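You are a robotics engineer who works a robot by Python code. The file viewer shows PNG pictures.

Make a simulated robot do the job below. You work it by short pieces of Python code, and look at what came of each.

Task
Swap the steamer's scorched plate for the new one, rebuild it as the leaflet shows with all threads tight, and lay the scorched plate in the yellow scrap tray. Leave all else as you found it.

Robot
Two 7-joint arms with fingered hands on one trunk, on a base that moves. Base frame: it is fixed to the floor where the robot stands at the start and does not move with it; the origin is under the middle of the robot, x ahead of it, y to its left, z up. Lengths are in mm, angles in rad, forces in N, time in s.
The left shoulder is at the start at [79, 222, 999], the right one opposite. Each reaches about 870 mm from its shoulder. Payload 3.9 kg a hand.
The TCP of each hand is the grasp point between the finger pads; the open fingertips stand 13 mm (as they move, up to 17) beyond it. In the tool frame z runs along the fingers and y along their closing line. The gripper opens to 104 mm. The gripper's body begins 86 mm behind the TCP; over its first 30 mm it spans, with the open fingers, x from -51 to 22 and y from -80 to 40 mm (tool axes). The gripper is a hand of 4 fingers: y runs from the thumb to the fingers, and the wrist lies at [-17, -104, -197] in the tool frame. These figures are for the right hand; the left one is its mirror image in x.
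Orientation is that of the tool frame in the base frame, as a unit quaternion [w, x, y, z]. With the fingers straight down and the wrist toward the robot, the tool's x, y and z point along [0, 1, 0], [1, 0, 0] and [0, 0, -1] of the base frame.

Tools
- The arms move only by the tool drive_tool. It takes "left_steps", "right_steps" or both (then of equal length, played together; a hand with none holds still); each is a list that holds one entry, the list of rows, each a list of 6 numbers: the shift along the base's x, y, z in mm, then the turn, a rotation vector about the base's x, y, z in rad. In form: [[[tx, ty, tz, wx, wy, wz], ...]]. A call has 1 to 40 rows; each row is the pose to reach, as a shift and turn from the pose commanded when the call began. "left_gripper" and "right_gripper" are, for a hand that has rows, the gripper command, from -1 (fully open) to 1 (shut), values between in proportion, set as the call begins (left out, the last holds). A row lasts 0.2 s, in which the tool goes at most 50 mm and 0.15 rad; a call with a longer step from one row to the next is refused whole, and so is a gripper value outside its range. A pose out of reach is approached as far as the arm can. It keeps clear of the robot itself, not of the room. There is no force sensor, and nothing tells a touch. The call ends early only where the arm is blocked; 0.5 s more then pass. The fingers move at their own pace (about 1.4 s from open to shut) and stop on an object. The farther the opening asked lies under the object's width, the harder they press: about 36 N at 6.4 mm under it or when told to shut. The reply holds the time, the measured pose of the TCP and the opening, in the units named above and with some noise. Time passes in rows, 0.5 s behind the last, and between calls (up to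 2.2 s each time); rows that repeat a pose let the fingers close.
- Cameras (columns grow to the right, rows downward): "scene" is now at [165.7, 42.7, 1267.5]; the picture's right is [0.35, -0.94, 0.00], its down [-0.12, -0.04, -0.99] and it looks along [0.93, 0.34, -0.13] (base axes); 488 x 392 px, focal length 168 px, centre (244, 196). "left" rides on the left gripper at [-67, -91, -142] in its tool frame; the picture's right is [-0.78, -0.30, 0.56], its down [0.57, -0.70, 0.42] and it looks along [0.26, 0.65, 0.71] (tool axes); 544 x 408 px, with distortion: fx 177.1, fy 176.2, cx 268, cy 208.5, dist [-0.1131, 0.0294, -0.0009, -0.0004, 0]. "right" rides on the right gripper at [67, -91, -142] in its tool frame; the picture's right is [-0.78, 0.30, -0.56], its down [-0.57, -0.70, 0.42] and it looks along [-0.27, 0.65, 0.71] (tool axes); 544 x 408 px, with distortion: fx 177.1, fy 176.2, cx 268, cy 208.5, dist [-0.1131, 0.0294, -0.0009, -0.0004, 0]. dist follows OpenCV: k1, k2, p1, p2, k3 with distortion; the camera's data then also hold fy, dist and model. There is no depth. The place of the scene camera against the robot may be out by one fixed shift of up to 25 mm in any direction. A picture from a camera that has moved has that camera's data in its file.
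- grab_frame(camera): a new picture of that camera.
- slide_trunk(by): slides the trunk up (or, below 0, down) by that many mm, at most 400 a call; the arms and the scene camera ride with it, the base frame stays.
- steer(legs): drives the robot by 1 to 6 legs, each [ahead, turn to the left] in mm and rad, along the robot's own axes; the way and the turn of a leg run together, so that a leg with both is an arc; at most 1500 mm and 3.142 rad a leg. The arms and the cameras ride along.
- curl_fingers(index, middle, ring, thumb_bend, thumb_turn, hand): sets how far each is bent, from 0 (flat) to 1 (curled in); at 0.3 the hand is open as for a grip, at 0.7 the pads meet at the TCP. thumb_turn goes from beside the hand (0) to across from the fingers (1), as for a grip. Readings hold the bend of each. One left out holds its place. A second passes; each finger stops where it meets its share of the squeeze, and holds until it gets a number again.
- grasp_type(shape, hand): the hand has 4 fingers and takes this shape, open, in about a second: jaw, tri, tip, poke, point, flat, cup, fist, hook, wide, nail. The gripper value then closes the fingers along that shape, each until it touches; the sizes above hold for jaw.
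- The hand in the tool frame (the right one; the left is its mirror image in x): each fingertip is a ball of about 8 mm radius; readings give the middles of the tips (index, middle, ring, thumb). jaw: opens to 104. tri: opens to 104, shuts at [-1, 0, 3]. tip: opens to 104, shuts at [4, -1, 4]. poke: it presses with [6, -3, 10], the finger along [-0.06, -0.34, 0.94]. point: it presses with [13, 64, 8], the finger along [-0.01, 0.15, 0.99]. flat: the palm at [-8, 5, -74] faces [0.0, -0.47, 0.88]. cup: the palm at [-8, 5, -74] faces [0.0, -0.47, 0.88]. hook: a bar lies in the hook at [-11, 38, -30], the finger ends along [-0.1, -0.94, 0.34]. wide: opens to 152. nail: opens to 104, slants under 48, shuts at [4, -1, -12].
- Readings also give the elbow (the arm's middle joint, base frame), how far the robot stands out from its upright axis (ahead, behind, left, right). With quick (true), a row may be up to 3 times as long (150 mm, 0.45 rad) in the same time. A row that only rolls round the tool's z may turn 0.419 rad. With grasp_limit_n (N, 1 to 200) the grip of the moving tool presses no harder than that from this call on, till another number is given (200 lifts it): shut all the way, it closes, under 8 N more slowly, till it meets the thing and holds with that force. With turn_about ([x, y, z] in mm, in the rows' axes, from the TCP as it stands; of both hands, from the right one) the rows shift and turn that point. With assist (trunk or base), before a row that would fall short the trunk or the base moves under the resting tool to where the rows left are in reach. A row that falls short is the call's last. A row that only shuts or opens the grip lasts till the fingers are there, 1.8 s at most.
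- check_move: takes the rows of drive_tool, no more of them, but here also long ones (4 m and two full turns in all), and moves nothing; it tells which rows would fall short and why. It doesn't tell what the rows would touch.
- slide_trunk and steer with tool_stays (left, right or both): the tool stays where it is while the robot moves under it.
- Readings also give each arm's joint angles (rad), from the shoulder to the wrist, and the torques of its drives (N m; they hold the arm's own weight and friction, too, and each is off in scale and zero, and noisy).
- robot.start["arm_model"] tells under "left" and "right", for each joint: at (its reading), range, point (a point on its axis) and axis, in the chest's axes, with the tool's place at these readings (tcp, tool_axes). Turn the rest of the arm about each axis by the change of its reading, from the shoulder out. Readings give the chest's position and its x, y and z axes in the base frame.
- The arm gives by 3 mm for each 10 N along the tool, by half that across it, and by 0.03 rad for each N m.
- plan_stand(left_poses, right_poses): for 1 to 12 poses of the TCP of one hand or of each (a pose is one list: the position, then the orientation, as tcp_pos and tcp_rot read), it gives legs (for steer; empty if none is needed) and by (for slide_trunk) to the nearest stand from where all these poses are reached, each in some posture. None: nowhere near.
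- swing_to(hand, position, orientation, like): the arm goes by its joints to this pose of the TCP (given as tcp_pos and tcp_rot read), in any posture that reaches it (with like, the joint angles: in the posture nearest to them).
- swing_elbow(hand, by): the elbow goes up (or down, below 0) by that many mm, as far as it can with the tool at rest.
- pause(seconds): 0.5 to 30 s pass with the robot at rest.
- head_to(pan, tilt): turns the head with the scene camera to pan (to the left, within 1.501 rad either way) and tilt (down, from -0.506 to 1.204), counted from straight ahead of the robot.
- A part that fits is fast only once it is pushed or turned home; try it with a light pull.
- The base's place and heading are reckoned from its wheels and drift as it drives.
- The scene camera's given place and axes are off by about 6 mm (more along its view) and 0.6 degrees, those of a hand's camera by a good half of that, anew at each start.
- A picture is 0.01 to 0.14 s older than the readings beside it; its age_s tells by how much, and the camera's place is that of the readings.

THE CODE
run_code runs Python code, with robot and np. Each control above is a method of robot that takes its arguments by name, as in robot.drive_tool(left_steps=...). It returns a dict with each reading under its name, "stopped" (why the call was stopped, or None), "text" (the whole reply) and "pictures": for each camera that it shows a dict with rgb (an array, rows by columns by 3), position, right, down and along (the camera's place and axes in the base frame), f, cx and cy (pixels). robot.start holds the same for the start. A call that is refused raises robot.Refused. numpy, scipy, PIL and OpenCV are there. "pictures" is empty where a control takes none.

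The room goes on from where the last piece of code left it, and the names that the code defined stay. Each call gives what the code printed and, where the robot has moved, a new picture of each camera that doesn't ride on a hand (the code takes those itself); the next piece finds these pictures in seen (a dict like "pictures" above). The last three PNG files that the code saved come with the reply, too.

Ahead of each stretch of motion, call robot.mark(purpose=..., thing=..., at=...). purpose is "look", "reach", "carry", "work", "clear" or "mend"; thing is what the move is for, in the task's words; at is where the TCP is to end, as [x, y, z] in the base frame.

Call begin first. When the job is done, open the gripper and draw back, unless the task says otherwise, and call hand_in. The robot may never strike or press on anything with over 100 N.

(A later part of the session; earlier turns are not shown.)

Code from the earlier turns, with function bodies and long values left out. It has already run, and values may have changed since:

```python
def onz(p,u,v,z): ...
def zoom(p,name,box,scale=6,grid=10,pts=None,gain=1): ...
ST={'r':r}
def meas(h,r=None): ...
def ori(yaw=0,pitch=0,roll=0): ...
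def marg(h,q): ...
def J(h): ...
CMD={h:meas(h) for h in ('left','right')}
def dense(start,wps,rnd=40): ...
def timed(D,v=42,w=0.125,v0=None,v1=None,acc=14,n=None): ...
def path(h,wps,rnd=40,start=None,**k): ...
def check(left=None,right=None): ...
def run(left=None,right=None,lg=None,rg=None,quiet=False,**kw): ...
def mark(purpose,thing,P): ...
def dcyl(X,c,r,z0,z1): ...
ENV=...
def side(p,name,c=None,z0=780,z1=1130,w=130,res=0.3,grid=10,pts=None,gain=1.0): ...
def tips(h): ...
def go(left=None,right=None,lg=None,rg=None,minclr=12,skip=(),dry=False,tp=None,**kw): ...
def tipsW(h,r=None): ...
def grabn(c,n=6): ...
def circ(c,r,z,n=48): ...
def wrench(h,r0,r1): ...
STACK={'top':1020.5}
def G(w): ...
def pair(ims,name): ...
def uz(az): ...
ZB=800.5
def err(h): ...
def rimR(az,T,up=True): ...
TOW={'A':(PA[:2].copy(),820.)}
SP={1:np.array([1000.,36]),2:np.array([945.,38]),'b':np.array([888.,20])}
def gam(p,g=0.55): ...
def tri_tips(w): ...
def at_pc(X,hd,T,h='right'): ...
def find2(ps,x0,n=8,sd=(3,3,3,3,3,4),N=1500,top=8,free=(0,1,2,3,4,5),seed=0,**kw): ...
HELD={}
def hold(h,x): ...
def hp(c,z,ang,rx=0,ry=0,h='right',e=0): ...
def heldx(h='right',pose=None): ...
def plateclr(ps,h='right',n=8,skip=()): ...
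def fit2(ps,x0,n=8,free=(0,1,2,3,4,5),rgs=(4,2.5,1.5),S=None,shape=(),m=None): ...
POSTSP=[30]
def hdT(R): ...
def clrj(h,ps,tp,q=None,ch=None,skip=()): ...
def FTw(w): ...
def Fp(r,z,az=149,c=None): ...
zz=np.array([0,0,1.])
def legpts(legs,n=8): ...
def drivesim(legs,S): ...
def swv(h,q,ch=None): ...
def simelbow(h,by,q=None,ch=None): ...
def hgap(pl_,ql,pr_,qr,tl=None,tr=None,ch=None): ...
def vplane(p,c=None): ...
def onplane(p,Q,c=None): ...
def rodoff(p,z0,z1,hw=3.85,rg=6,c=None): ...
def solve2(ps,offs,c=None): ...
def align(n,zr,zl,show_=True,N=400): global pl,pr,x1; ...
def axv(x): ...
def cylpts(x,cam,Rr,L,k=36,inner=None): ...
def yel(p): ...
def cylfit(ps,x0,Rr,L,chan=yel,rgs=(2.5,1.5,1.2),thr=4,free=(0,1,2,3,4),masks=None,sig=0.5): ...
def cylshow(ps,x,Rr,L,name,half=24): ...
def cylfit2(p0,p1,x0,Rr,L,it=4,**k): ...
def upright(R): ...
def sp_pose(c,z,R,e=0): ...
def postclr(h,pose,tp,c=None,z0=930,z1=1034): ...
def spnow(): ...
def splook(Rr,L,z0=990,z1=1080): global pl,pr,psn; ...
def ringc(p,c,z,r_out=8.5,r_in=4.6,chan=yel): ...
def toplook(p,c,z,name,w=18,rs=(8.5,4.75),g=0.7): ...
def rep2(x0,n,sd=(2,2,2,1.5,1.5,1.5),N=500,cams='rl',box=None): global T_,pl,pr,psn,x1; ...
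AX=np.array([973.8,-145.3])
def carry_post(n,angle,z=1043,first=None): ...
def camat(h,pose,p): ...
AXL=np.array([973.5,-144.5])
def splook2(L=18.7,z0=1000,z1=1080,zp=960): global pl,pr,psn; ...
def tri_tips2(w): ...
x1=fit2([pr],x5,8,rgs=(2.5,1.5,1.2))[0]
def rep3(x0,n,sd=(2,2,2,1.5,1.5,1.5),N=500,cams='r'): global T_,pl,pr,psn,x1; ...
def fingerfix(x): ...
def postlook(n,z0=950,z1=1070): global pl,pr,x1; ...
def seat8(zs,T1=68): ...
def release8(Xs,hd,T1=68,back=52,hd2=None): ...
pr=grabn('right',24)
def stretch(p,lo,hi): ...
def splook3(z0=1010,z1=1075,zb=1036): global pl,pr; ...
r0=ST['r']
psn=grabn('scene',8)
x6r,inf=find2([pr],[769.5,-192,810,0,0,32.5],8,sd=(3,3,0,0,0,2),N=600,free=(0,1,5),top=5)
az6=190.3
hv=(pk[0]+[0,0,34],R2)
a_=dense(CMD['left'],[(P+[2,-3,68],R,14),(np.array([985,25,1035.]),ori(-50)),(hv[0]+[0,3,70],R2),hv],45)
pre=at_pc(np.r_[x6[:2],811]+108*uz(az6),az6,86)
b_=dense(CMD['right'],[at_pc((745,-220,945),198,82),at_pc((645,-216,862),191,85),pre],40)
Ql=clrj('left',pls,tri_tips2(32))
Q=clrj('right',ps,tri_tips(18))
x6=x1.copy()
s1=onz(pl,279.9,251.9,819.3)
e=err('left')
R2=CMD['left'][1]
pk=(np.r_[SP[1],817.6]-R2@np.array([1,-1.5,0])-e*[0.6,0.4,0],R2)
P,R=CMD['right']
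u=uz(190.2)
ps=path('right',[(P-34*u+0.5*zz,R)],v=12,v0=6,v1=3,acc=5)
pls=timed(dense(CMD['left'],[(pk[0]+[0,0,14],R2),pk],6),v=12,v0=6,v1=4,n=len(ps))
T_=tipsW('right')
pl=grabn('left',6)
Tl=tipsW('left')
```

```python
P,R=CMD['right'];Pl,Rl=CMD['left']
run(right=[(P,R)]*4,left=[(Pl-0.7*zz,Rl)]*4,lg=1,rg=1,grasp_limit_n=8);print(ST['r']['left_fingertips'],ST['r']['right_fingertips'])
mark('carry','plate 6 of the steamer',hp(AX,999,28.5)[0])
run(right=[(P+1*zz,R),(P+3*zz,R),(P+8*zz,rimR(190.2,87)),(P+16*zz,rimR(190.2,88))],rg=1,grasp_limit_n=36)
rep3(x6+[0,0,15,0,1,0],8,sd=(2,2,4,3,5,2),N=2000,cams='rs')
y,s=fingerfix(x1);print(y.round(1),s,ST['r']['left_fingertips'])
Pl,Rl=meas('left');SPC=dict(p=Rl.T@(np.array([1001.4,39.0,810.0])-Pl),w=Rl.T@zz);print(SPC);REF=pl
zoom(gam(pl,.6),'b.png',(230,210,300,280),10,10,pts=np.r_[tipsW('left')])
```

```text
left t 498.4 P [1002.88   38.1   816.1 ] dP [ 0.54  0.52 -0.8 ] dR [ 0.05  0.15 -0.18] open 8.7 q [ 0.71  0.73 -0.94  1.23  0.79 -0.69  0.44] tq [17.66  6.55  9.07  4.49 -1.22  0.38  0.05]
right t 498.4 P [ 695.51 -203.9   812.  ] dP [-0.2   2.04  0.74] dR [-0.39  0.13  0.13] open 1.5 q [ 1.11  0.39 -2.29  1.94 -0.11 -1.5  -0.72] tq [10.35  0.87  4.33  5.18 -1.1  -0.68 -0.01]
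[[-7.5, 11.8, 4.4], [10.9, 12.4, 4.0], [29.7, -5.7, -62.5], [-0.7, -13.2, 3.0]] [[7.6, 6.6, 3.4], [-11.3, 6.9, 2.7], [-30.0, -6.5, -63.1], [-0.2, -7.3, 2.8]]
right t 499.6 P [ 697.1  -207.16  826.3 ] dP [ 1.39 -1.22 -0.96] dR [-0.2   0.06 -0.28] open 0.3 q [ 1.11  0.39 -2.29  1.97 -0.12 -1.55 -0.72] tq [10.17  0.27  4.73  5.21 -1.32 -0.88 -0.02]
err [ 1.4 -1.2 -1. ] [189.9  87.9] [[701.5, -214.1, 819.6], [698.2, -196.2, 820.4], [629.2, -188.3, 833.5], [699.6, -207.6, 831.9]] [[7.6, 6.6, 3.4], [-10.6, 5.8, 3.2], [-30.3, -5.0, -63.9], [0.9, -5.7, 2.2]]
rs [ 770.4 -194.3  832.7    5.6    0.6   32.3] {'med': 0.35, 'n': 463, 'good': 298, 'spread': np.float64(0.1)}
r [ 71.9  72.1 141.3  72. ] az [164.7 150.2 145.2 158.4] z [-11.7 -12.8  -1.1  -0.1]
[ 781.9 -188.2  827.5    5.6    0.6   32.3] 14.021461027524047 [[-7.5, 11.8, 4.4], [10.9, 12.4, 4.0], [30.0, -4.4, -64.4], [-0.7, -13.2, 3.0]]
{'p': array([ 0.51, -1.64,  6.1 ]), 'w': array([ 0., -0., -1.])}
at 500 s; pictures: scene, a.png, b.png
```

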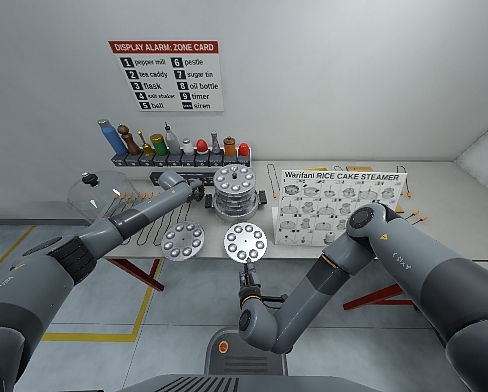

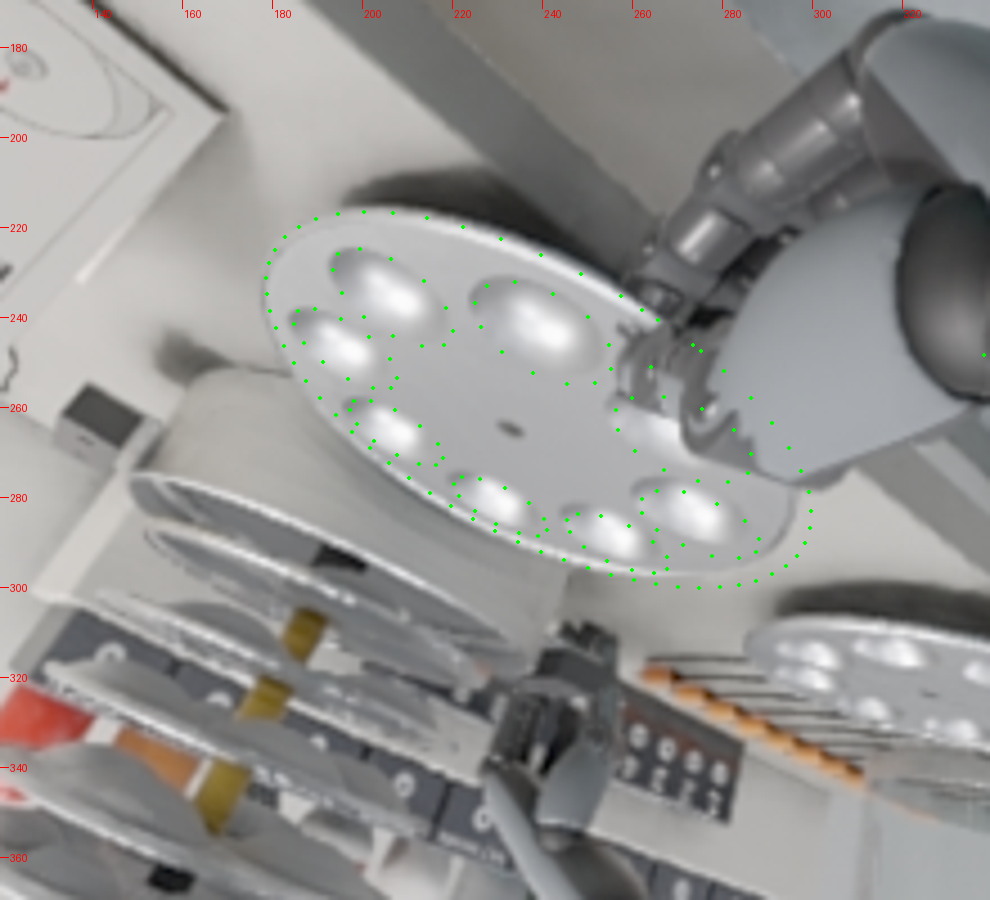

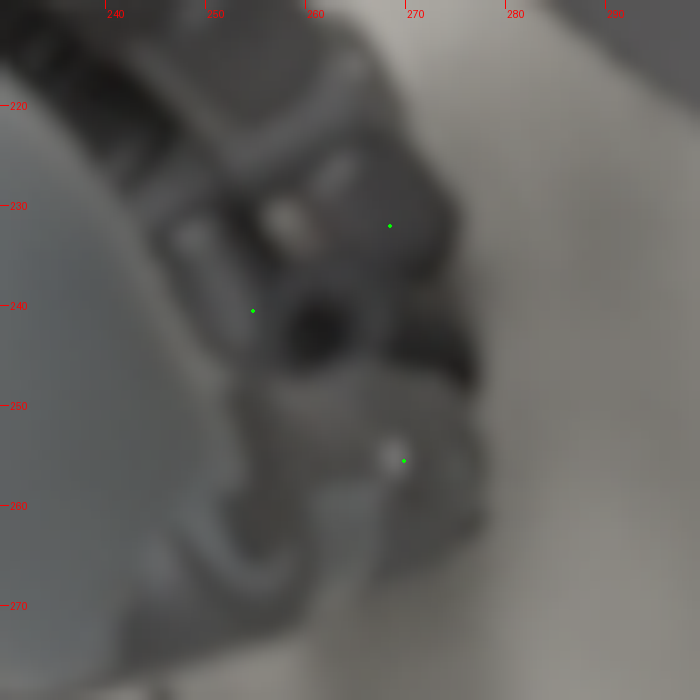

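```python
d_=x1[:3]-pr['position'];d_/=np.linalg.norm(d_)
y=x1.copy();y[:3]+=7*d_;y,inf=fit2([pr,psn],y,8,rgs=(2.5,1.5));print(y.round(1),inf)
hold('right',y);print(HELD['right'][0].round(1))
PARKED=set();STACK['top']=980;POSTSP[0]=20;ENV.pop('pileB')
LW3=(np.array([935,18,1010.]),ori(-45))
P,R=CMD['left'];pls=path('left',[(P+[-5,3,70],R),LW3],rnd=40,v=34,v0=6)
mark('carry','black spacer',LW3[0])
go(left=pls,skip=('bench',))
pl0=grabn('left',20);PO=rodoff(pl0,1003,1020);print(PO,rodoff(pl0,1022,1032,3.5),rodoff(pl0,982,992,8.0))
side(gam(pl0,.8),'a.png',c=AX,z0=950,z1=1060,w=40,res=0.13)
ps=carry_post(8,28.5,z=1045)
```

```text
[ 770.4 -194.6  832.6    5.2    0.6   32.2] {'med': 0.38, 'n': 464, 'good': 289}
[ 0.3 -9.  74.1]
sim left 8 err 0.0 margin 0.74 q [ 0.79  1.14 -0.76  1.77  1.42 -0.99 -0.12] elbow [ 552.  249. 1197.] {'shelf': (52, 14, 0), 'pot': (24, 0, 0), 'stack': (42, 32, 0)}
left t 501.5 P [ 935.2    18.86 1009.8 ] dP [ 0.2   0.86 -0.2 ] dR [ 0.17 -0.32 -0.32] open 8.7 q [ 0.78  1.13 -0.74  1.77  1.41 -1.   -0.13] tq [16.59  7.36 11.6   2.76 -0.86  0.35  0.05]
1.25 -0.4 0.8
least-motion 0.1 [ 1.46  0.59 -1.73  1.96  0.46 -1.39 -1.28] {'bench': (31, 0, 0), 'stack': (29, 14, 11)}
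plate {'leaflet': (50, 0), 'stack': (16, 2), 'post': (10, 9)}
12 0.15 (123, 32, 30) (185.99717890762574, 87.61952283570199) every row is in reach
right fi
at 502 s; pictures: scene, a.png
```

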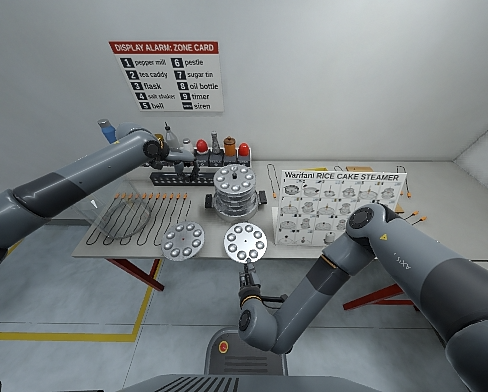

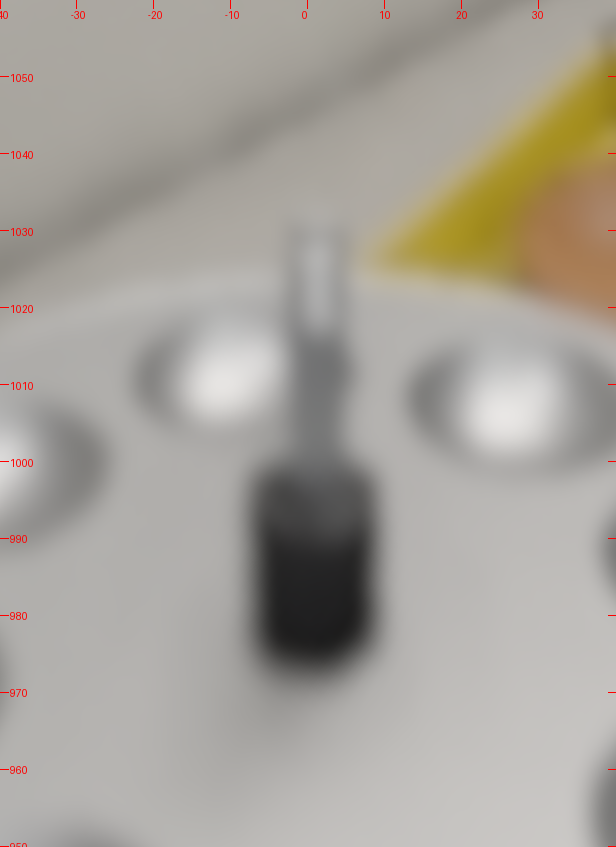

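```python
y=x1.copy();y[:3]+=7*d_;hold('right',y);print(HELD['right'][0].round(1))
def carry_post(n,angle,z=1045,first=None,mid=(778,-182,1015)):
    x=heldx();wps=[hp(x[:2]+[1,1],x[2]+45,x[5])] if first is None else list(first)
    wps+=[hp(mid[:2],mid[2],x[5]+(angle-x[5])*.5),hp((868,-160),1070,angle),hp(AX,1060,angle)+(12,),hp(AX,z,angle)]
    ps=path('right',wps,rnd=40,v=38,v1=5)
    Q=clrj('right',ps,tri_tips(3));c=plateclr(ps[2:],n=n);print(len(ps),round(min(marg('right',q) for q in Q),2),hgap(CMD['left'],J('left'),ps[-1],Q[-1]),hdT(ps[-1][1]),check(right=ps)[:30])
    return ps,c
ps,c=carry_post(8,28.5)
assert c>=8 and 'every row' in check(right=ps)
mark('carry','plate 6 of the steamer',hp(AX,999,28.5)[0])
run(right=ps)
def align2(n,zsp,dpost_l,N=1500):
    "hole against the post; in the left view the post is found from the spacer"
    global pr,pl,x1
    pr=grabn('right',12);pl=grabn('left',12)
    x1,inf=find2([pr,pl],heldx(),n,sd=(2.5,2.5,2.5,2.5,2.5,2),N=N,top=5);print('plate',x1.round(1),inf)
    H=[];h=[]
    for p in (pr,pl):
        xs,inf=fit2([p],x1,n,(0,1,2,3,4,5),rgs=(2.5,1.5));H.append(xs[:3]);h.append(onplane(p,xs[:3])[0])
    sr=rodoff(pr,zsp-1,zsp+8,8.0);sl=rodoff(pl,zsp-3,zsp+3,8.0)
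    print('holes',np.round(h,2),'spacer',sr,sl,'V',vplane(pr)[1].round(2),vplane(pl)[1].round(2))
    d=solve2([pr,pl],[sr-h[0],sl+dpost_l-h[1]]);print('shift',d.round(2))
    pair([side(gam(p,0.8),None,c=AX,z0=955,z1=1070,w=32,res=0.12,pts=[h_]) for p,h_ in zip((pr,pl),H)],'a.png');return d
d=align2(8,980,0.45)
```

```text
[-1.9 -7.  80.6]
least-motion 0.1 [ 1.44  0.6  -1.71  1.99  0.45 -1.42 -1.29] {'bench': (30, 0, 0), 'stack': (35, 8, 12)}
plate {'leaflet': (50, 0), 'stack': (26, 2), 'post': (10, 10)}
13 0.08 (125, 32, 30) (185.76842472494886, 87.40742020308922) every row is in reach
right fi
right t 504.6 P [ 894.67 -155.63 1039.  ] dP [ 1.05  0.35 -2.87] dR [-0.22 -0.37  0.15] open 0.3 q [ 1.44  0.59 -1.72  1.98  0.44 -1.42 -1.29] tq [15.31  3.86  8.23  2.3  -1.59 -0.36 -0.02]
plate [ 973.7 -146.9 1039.2    0.2    0.3   28.7] {'med': 0.33, 'n': 444, 'good': 291, 'spread': np.float64(0.0)}
holes [1.59 1.13] spacer -3.7 -1.7 V [ 0.37 -0.93  0.  ] [-0.77 -0.64  0.  ]
shift [-1.24  5.2 ]
at 505 s; pictures: scene, a.png
```

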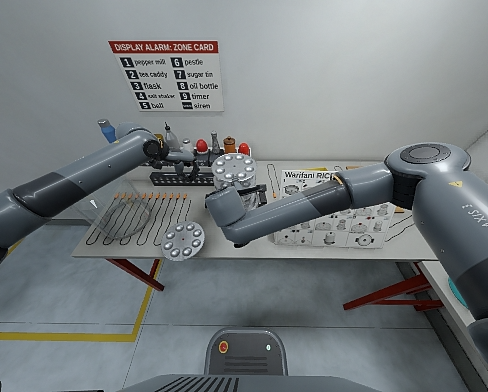

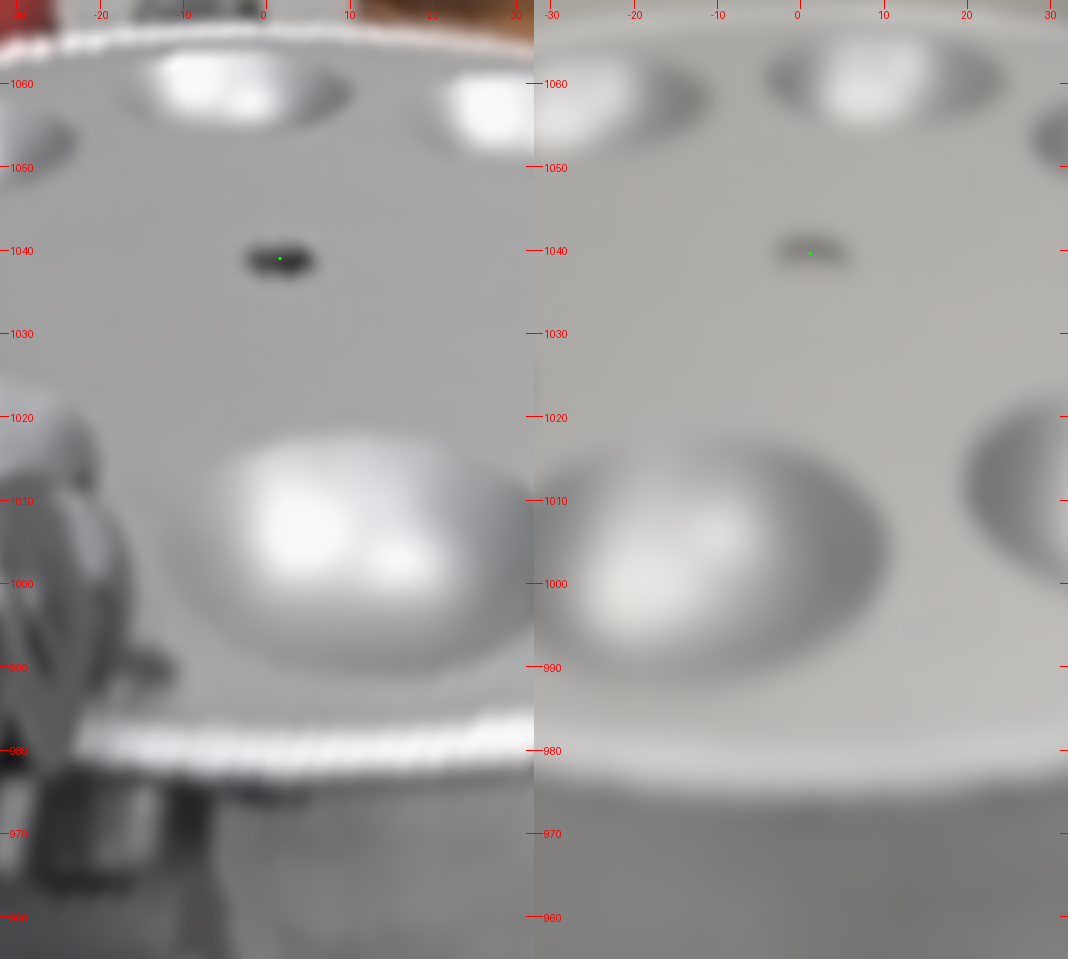

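```python
hold('right',x1)
P,R=CMD['right'];dd=np.array([-1.0,0.2,0])
run(right=[(P+dd*.7-2*zz,R),(P+dd-4*zz,R)])
d=align2(8,980,0.45)
x5r,inf=fit2([pr],[*AX,978.8,0,0,6.5],8,(0,1,5));print(x5r.round(1),inf,onplane(pr,x5r[:3]))
zoom(gam(pr),'b.png',(150,150,330,310),6,20)
```

```text
right t 505.2 P [ 894.72 -155.76 1036.3 ] dP [ 2.1   0.02 -1.57] dR [-0.11 -0.4   0.04] open 0.3 q [ 1.43  0.59 -1.72  1.98  0.44 -1.42 -1.29] tq [15.43  3.06  8.37  1.92 -1.68 -0.44  0.02]
plate [ 973.6 -146.3 1037.4    0.3    0.4   28.8] {'med': 0.36, 'n': 420, 'good': 268, 'spread': np.float64(0.1)}
holes [1.13 1.43] spacer -4.1 4.9 V [ 0.37 -0.93  0.  ] [-0.77 -0.64  0.  ]
shift [-7.37  2.72]
[ 977.6 -145.5  978.8    0.     0.     6. ] {'med': 0.3, 'n': 133, 'good': 95} (1.605148008730595, 981.1763671505657)
at 505 s; pictures: scene, a.png, b.png
```

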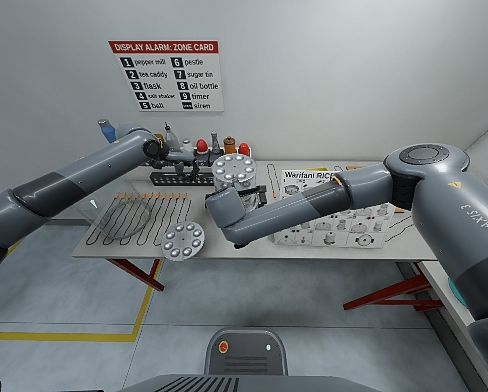

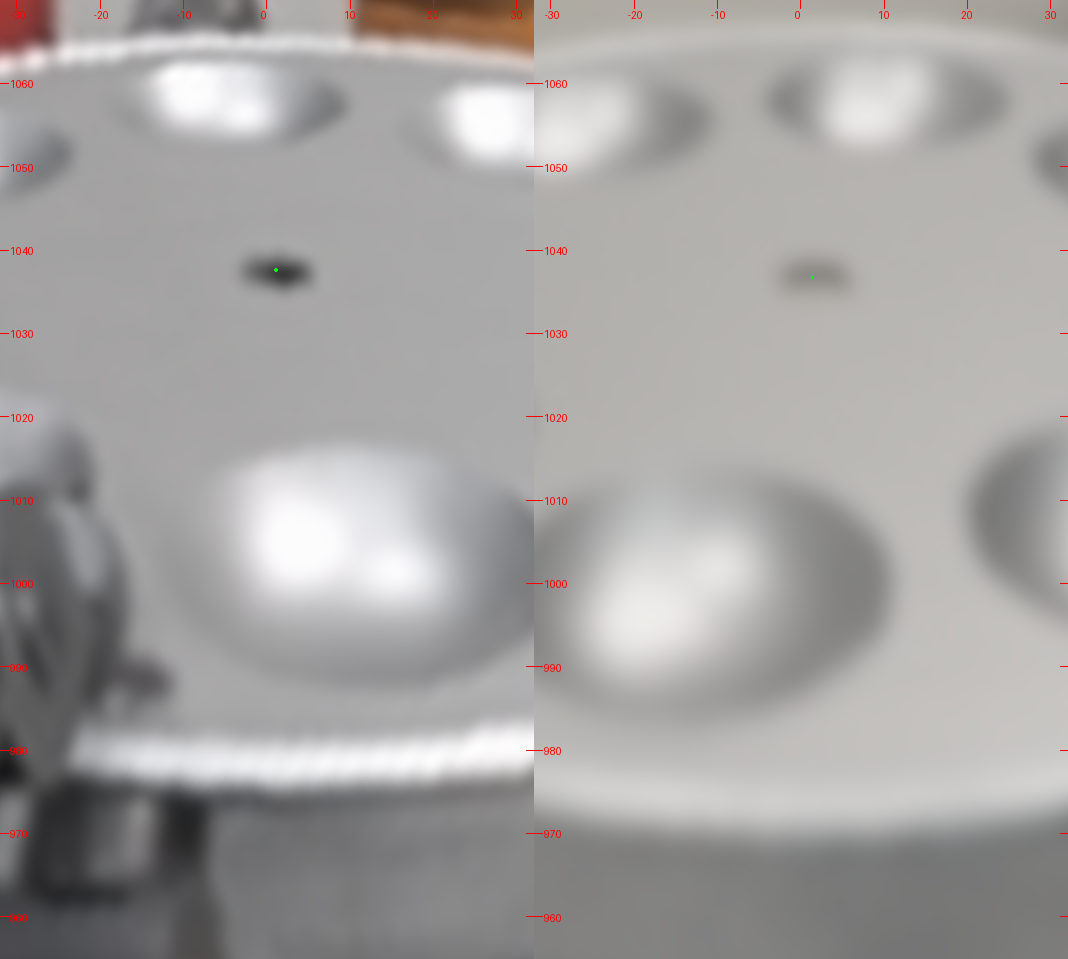

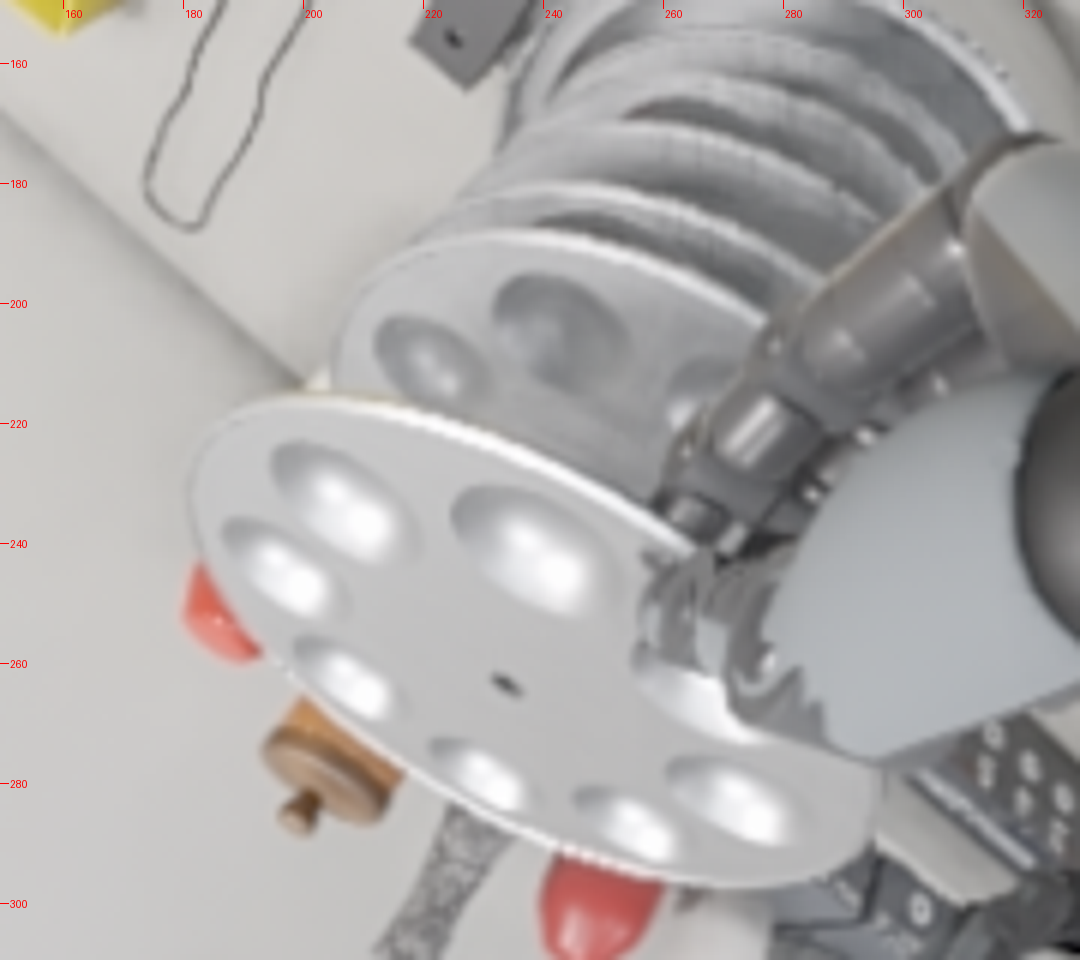

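```python
hold('right',x1)
P,R=CMD['right'];dd=np.array([-0.2,0.4,0])
run(right=[(P+dd-2.5*zz,R),(P+dd-5.5*zz,R),(P+dd-8.5*zz,R)])
postlook(8,z0=965)
```

```text
right t 506.1 P [ 893.53 -155.   1027.6 ] dP [ 1.11  0.38 -1.77] dR [-0.22 -0.37  0.15] open 0.3 q [ 1.42  0.58 -1.74  1.96  0.42 -1.41 -1.28] tq [15.26  3.4   8.08  1.93 -1.6  -0.46  0.02]
[ 974.1 -146.2 1028.3    0.5    0.2   29.3] {'med': 0.31, 'n': 433, 'good': 297, 'spread': np.float64(0.1)} by hand [ 972.4 -145.4 1028.7    0.2    0.4   28.9]
at 506 s; pictures: scene, a.png
```

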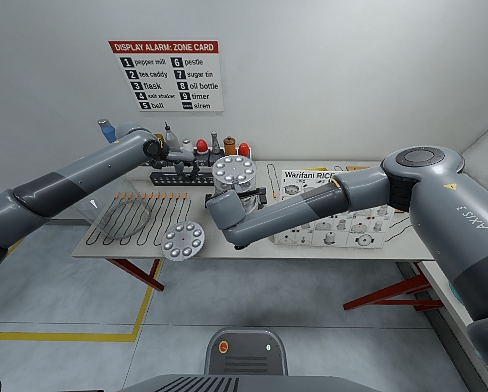

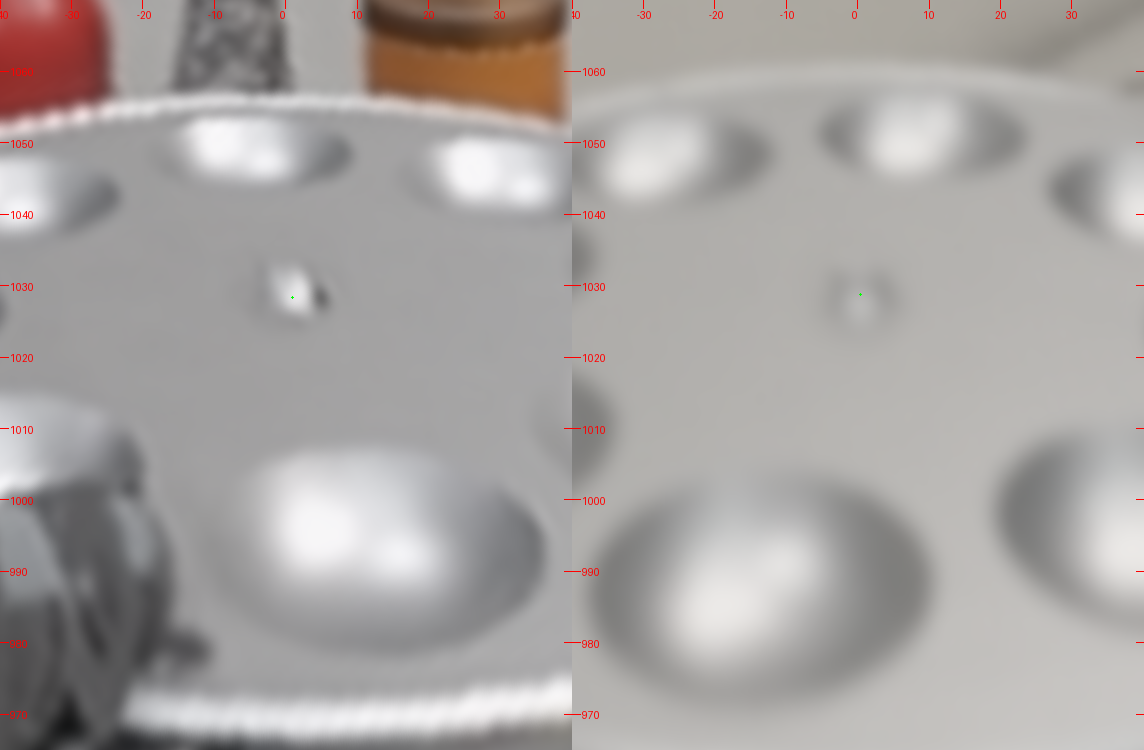

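```python
hold('right',x1);e=err('right');c_=x1[:2]+[0,0.5]
ps=path('right',[hp(c_,1008.5,28.8,e=e)],v=10,v0=4,v1=4,acc=5)
assert 'every row' in check(right=ps)
run(right=ps)
Xs,hd=seat8(998.8)
rep3([*AX,998.5,0,0.5,28.8],8,sd=(1.5,1.5,2,2,3,2),N=1000,cams='rl')
print(ST['r']['left_fingertips'])
```

```text
right t 507.7 P [ 893.45 -153.97 1009.7 ] dP [1.11 0.17 0.42] dR [-0.25  0.09  0.1 ] open 0.3 q [ 1.4   0.54 -1.76  1.92  0.39 -1.41 -1.26] tq [15.72  3.09  8.32  2.7  -1.53 -0.67 -0.02]
[ 895.9 -152.7 1009.5] [ 895.9 -152.7  999.9] 5
least-motion 0.1 [ 1.41  0.61 -1.58  1.92  0.83 -1.3  -1.44] {}
right t 509.8 P [ 893.33 -154.47 1000.3 ] dP [ 0.9  -0.38 -0.5 ] dR [ 0.01 -0.08  0.19] open 0.3 q [ 1.41  0.61 -1.59  1.91  0.83 -1.28 -1.44] tq [15.12  3.07  8.28  1.62 -1.3  -0.05  0.02]
err [ 0.9 -0.4 -0.5] [185.5  68.1] [[895.7, -161.7, 992.4], [893.7, -144.0, 992.6], [835.8, -130.5, 1028.1], [900.0, -154.7, 1007.7]] [[7.4, 6.7, 4.5], [-10.4, 6.6, 4.1], [-29.4, -5.3, -61.4], [0.9, -9.3, 3.4]]
rl [ 975.7 -145.1  999.     1.8    0.2   28.8] {'med': 0.43, 'n': 437, 'good': 263}
r [ 81.7  82.  140.9  76.3] az [163.1 150.6 145.  158.3] z [-6.4 -6.7 28.2  8.7]
[[-7.5, 11.8, 4.4], [11.2, 12.3, 3.9], [30.0, -4.4, -64.4], [-0.7, -13.2, 3.0]]
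at 510 s; pictures: scene, a.png
```

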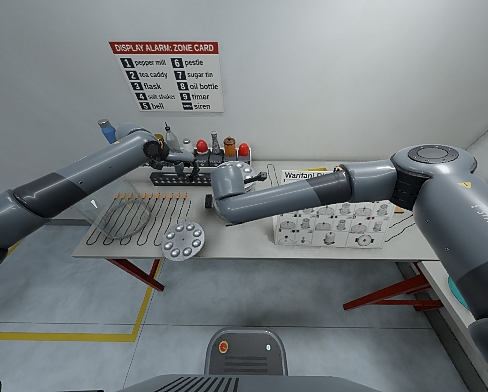

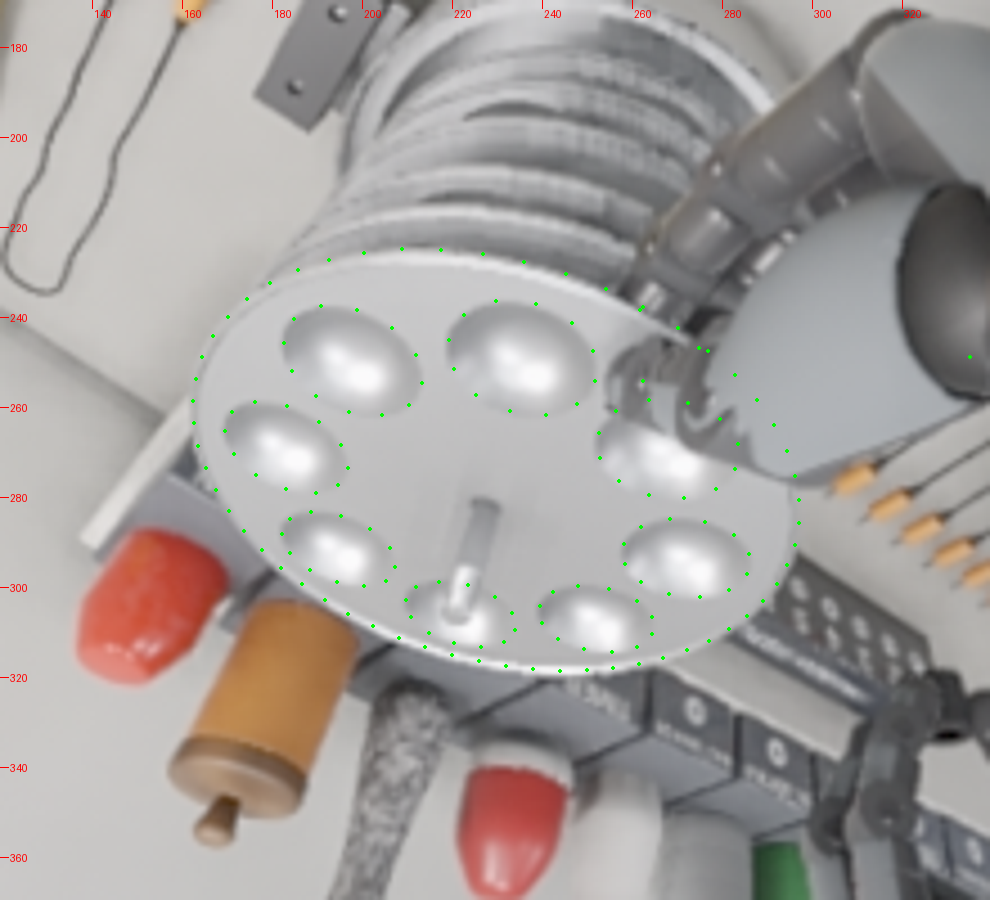

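```python
def release8(Xs,hd,T1=68,back=52,hd2=None):
    u=uz(hd);hd2=hd2 or hd
    W_=at_pc(Xs+back*u+4*zz,hd2,80)
    mark('clear','plate of the steamer',W_[0])
    run(right=[at_pc(Xs+1.5*zz,hd,T1),at_pc(Xs+2.5*zz+1*u,hd,T1),at_pc(Xs+2.5*zz+2*u,hd,T1)],rg=G(11),grasp_limit_n=8);print(ST['r']['right_fingertips'])
    return dense(CMD['right'],[at_pc(Xs+2.5*zz+22*u,hd,T1+1),W_],8)
b_=release8(Xs,hd,hd2=187)
STACK['top']=999;POSTSP[0]=0
R=ori(-85)
a_=dense(CMD['left'],[sp_pose((945,-10),1050,ori(-55)),sp_pose((960,-80),1070,ori(-72)),sp_pose(AXL,1064,R)+(10,),sp_pose(AXL,1049,R)],30)
pls=timed(a_,v=30,v0=8,v1=5);ps=timed(b_,v=14,v0=5,v1=6);print(len(pls),len(ps));N=max(len(pls),len(ps));ps+=[ps[-1]]*(N-len(ps));pls=[CMD['left']]*(N-len(pls))+pls
Ql=clrj('left',pls,tips('left'));Q=clrj('right',ps,tri_tips(11));gs=[hgap(pls[i],Ql[i],ps[i],Q[i])[0] for i in range(N)];print(gs)
assert min(gs)>30 and 'every row' in check(left=pls,right=ps)
mark('carry','black spacer',sp_pose(AXL,1008,R)[0])
run(left=pls,right=ps)
splook3(zb=1039)
```

```text
right t 510.9 P [ 891.19 -153.37 1002.3 ] dP [ 0.75  0.89 -1.  ] dR [ 0.01 -0.08  0.19] open 9.6 q [ 1.42  0.61 -1.59  1.93  0.83 -1.29 -1.43] tq [15.29  3.14  8.25  1.59 -1.2  -0.06 -0.02]
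[[8.2, 13.7, 4.6], [-11.5, 12.3, 3.6], [-30.2, -6.7, -57.6], [-0.2, -13.5, 2.8]]
9 4
least-motion 0.1 [ 1.2   0.62 -0.82  1.21  1.68 -1.34 -0.8 ] {'stack': (45, 0, 8), 'post': (14, 0, 8)}
least-motion 0.2 [ 1.37  0.64 -1.72  2.12  0.47 -1.39 -1.21] {'stack': (4, 0, 0)}
[121, 134, 140, 136, 126, 119, 116, 115, 112]
left t 513.2 P [ 972.96 -144.45 1053.1 ] dP [-0.18  1.73 -2.  ] dR [-0.02 -0.11 -0.2 ] open 7.9 q [ 1.19  0.61 -0.8   1.21  1.66 -1.35 -0.8 ] tq [20.35  5.57  9.86  4.3  -0.39  0.31  0.08]
right t 513.2 P [ 840.41 -157.59 1004.9 ] dP [-0.17  1.46  0.87] dR [-0.15  0.04 -0.18] open 10.7 q [ 1.37  0.63 -1.72  2.11  0.47 -1.4  -1.21] tq [14.09  3.23  7.6   2.8  -1.3  -0.22  0.01]
by hand [ 973.3 -142.8 1047.    -0.1    0.2] [[-7.5, 11.8, 4.4], [11.2, 12.3, 3.9], [30.0, -4.4, -64.4], [-0.7, -13.2, 3.0]]
[ 0.36 -0.93  0.  ] [-0.73 -0.68  0.  ]
at 513 s; pictures: scene, a.png, b.png
```

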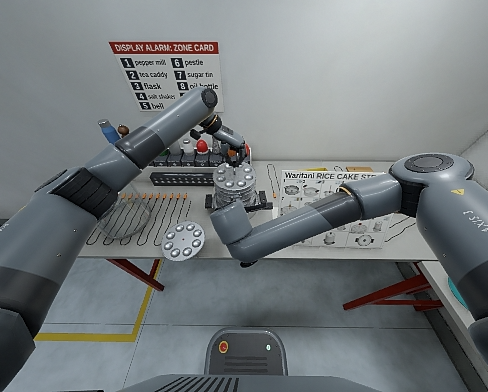

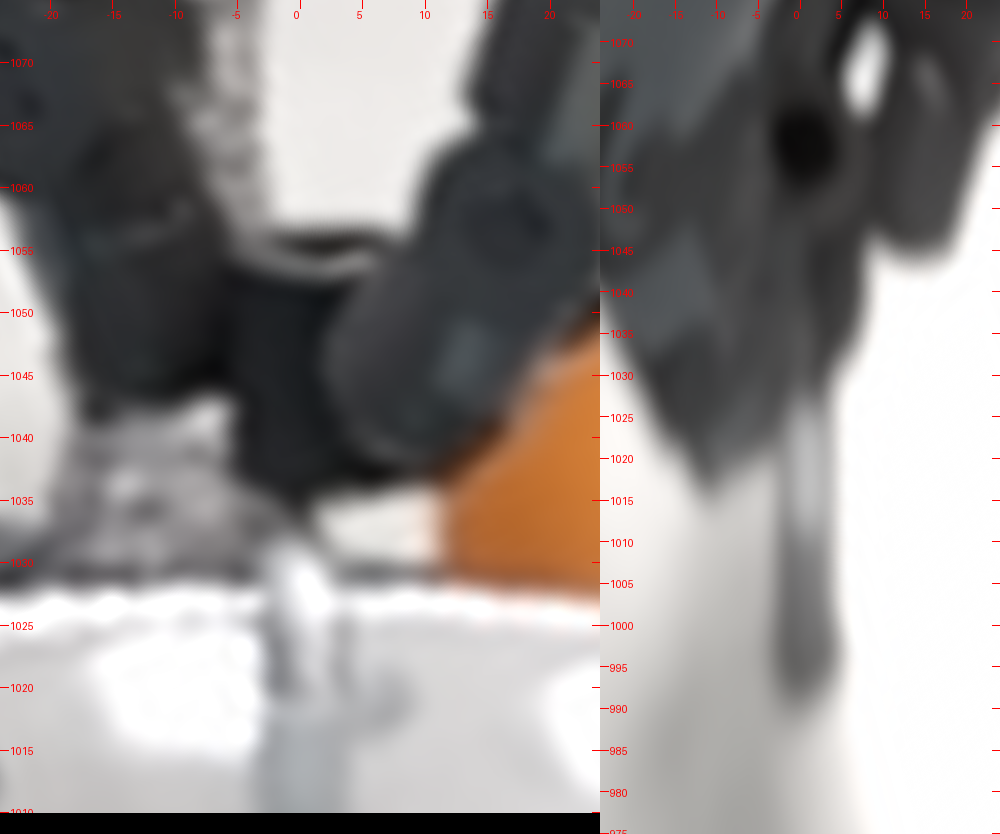

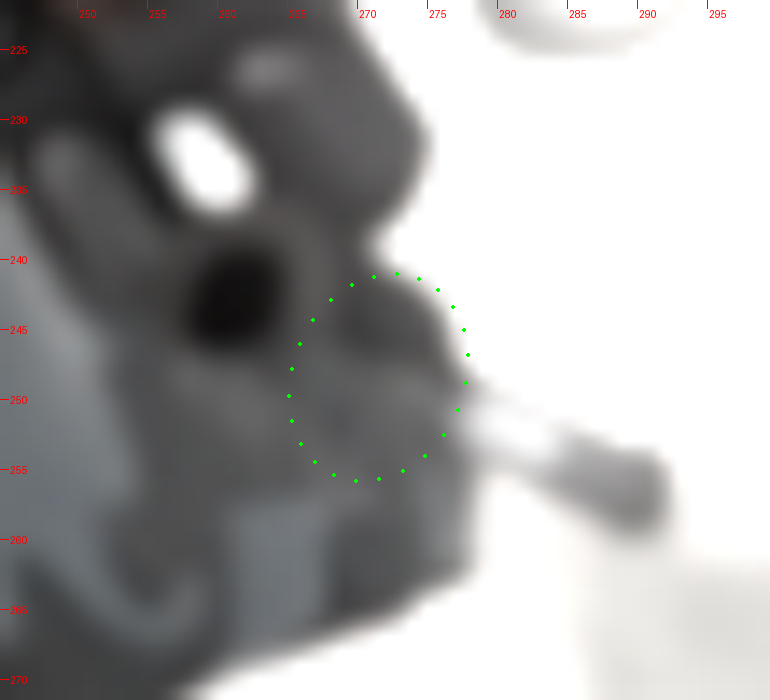

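```python
P,R=CMD['left'];dd=np.array([-1.9,1.4,0])
run(left=[(P+dd*.6,R),(P+dd-0.5*zz,R)])
splook3(zb=1037)
```

```text
left t 513.8 P [ 971.56 -142.7  1052.5 ] dP [ 0.32  2.07 -2.1 ] dR [ 0.07 -0.25 -0.09] open 7.9 q [ 1.18  0.62 -0.79  1.23  1.66 -1.35 -0.8 ] tq [20.44  5.33  9.87  4.36 -0.19  0.17  0.07]
by hand [ 972.  -141.  1046.4   -0.2    0.1] [[-7.5, 11.8, 4.4], [11.2, 12.3, 3.9], [30.0, -4.4, -64.4], [-0.7, -13.2, 3.0]]
[ 0.36 -0.93  0.  ] [-0.74 -0.67  0.  ]
at 514 s; pictures: scene, a.png, b.png
```

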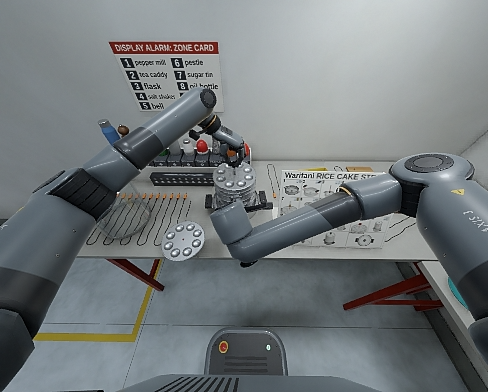

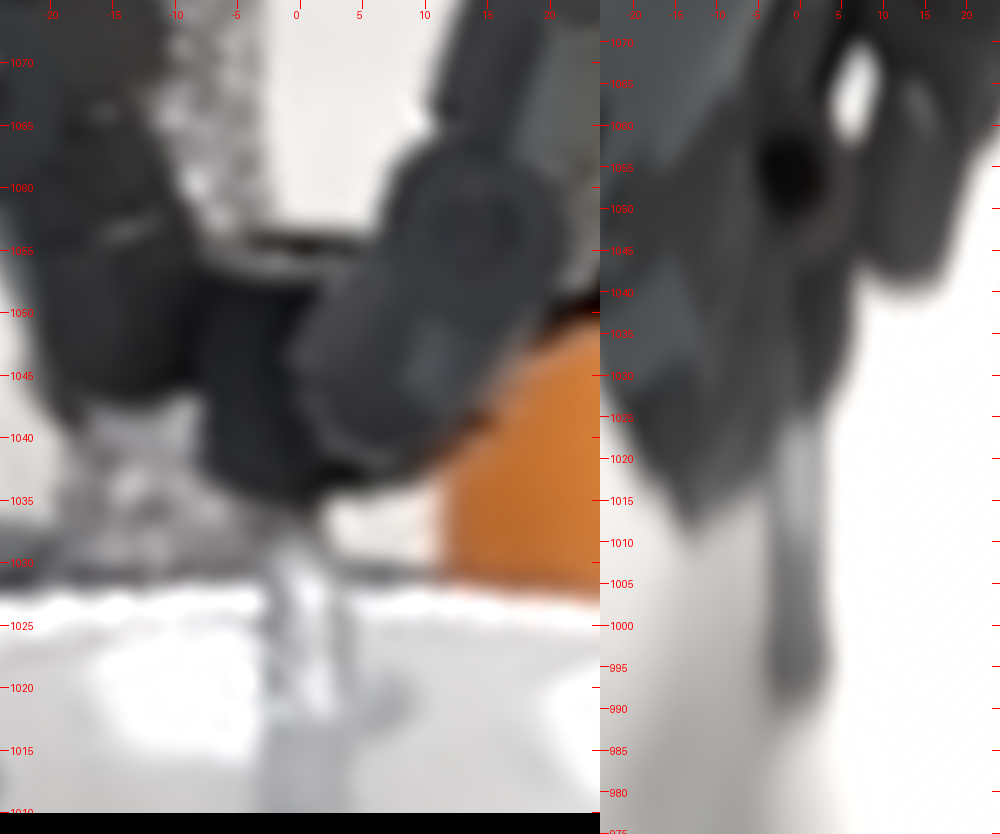

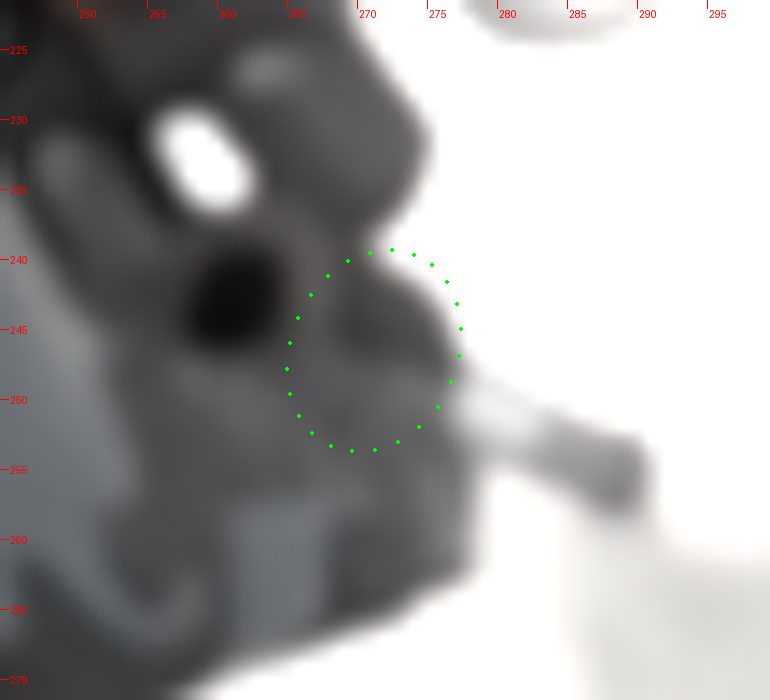

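```python
P,R=CMD['left'];dd=np.array([-0.5,-0.5,0]);r0=ST['r']
run(left=[(P+dd-2*zz,R),(P+dd-4.5*zz,R),(P+dd-7*zz,R)]);print(wrench('left',r0,ST['r']))
splook3(zb=1030)
```

```text
left t 514.8 P [ 971.74 -142.79 1047.6 ] dP [ 1.    2.49 -0.  ] dR [ 0.19 -0.26 -0.09] open 7.9 q [ 1.18  0.62 -0.82  1.22  1.67 -1.33 -0.81] tq [20.23  5.34  9.6   3.68 -0.31  0.33  0.05]
(array([ 1.1, -0.2, -1. ]), array([-0.21,  0.01, -0.27, -0.68, -0.12,  0.16, -0.02]))
by hand [ 972.1 -141.1 1041.5   -0.3   -0. ] [[-7.5, 11.8, 4.4], [11.2, 12.3, 3.9], [30.0, -4.4, -64.4], [-0.7, -13.2, 3.0]]
[ 0.37 -0.93  0.  ] [-0.74 -0.68  0.  ]
at 515 s; pictures: scene, a.png, b.png
```

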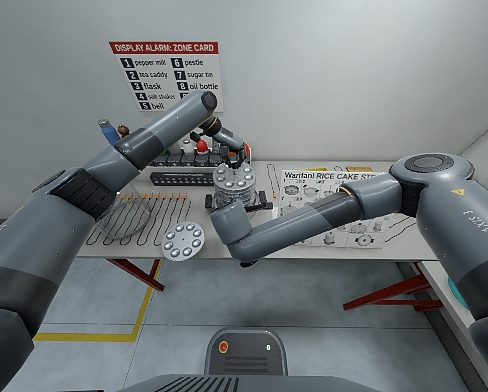

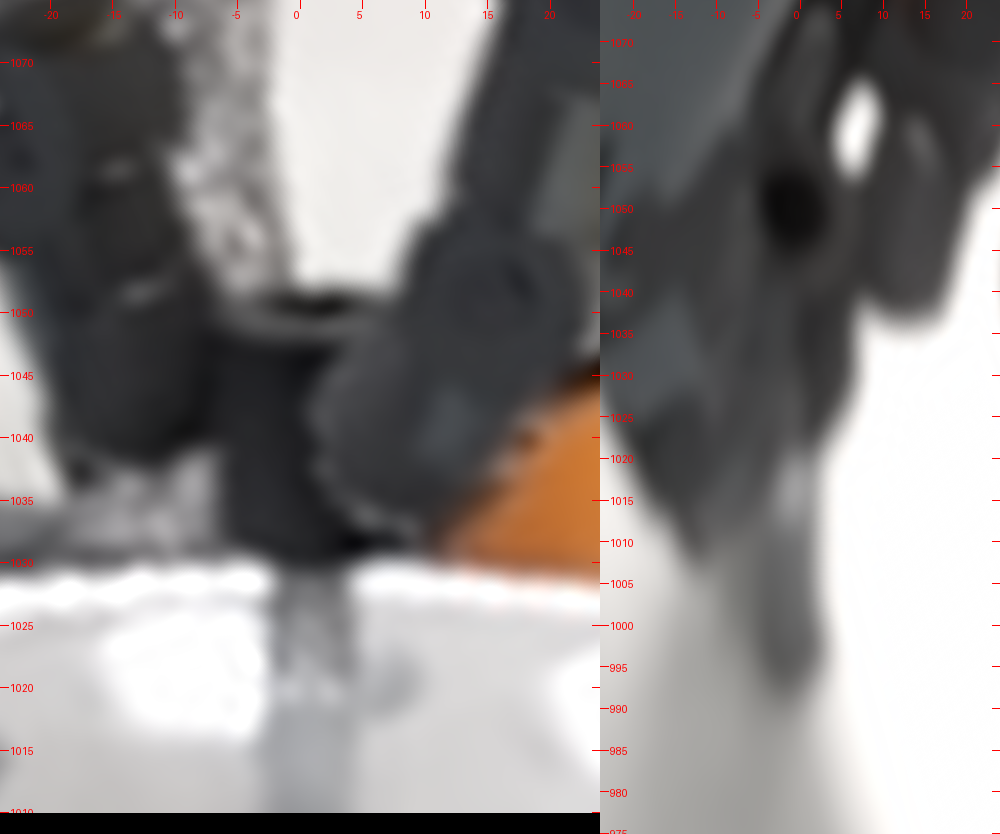

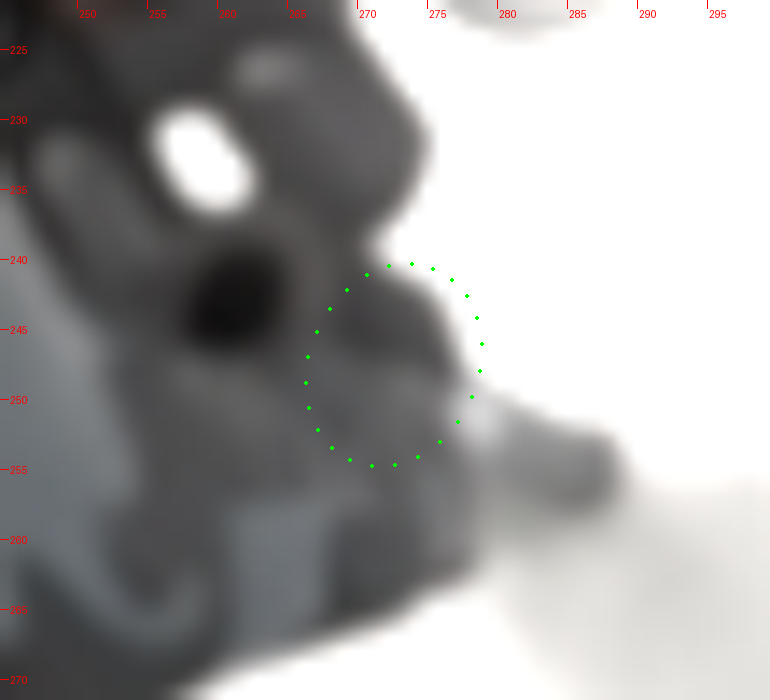

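```python
P,R=CMD['left'];r0=ST['r']
run(left=[(P-2*zz,R),(P-5*zz,R)]);print(wrench('left',r0,ST['r']))
splook3(zb=1026)
```

```text
left t 515.6 P [ 972.27 -144.02 1039.7 ] dP [ 1.54  1.25 -2.9 ] dR [ 0.07 -0.25 -0.09] open 7.6 q [ 1.17  0.62 -0.82  1.22  1.67 -1.32 -0.81] tq [21.13  4.54  9.84  4.09 -0.14  0.31  0.05]
(array([-0.6, -0.7,  1.1]), array([ 0.9 , -0.8 ,  0.24,  0.41,  0.17, -0.02,  0.  ]))
by hand [ 972.7 -142.3 1033.6   -0.2    0.1] [[-7.5, 11.8, 4.4], [11.2, 12.3, 3.9], [30.0, -4.4, -64.4], [-0.7, -13.2, 3.0]]
[ 0.37 -0.93  0.  ] [-0.73 -0.68  0.  ]
at 516 s; pictures: scene, a.png, b.png
```

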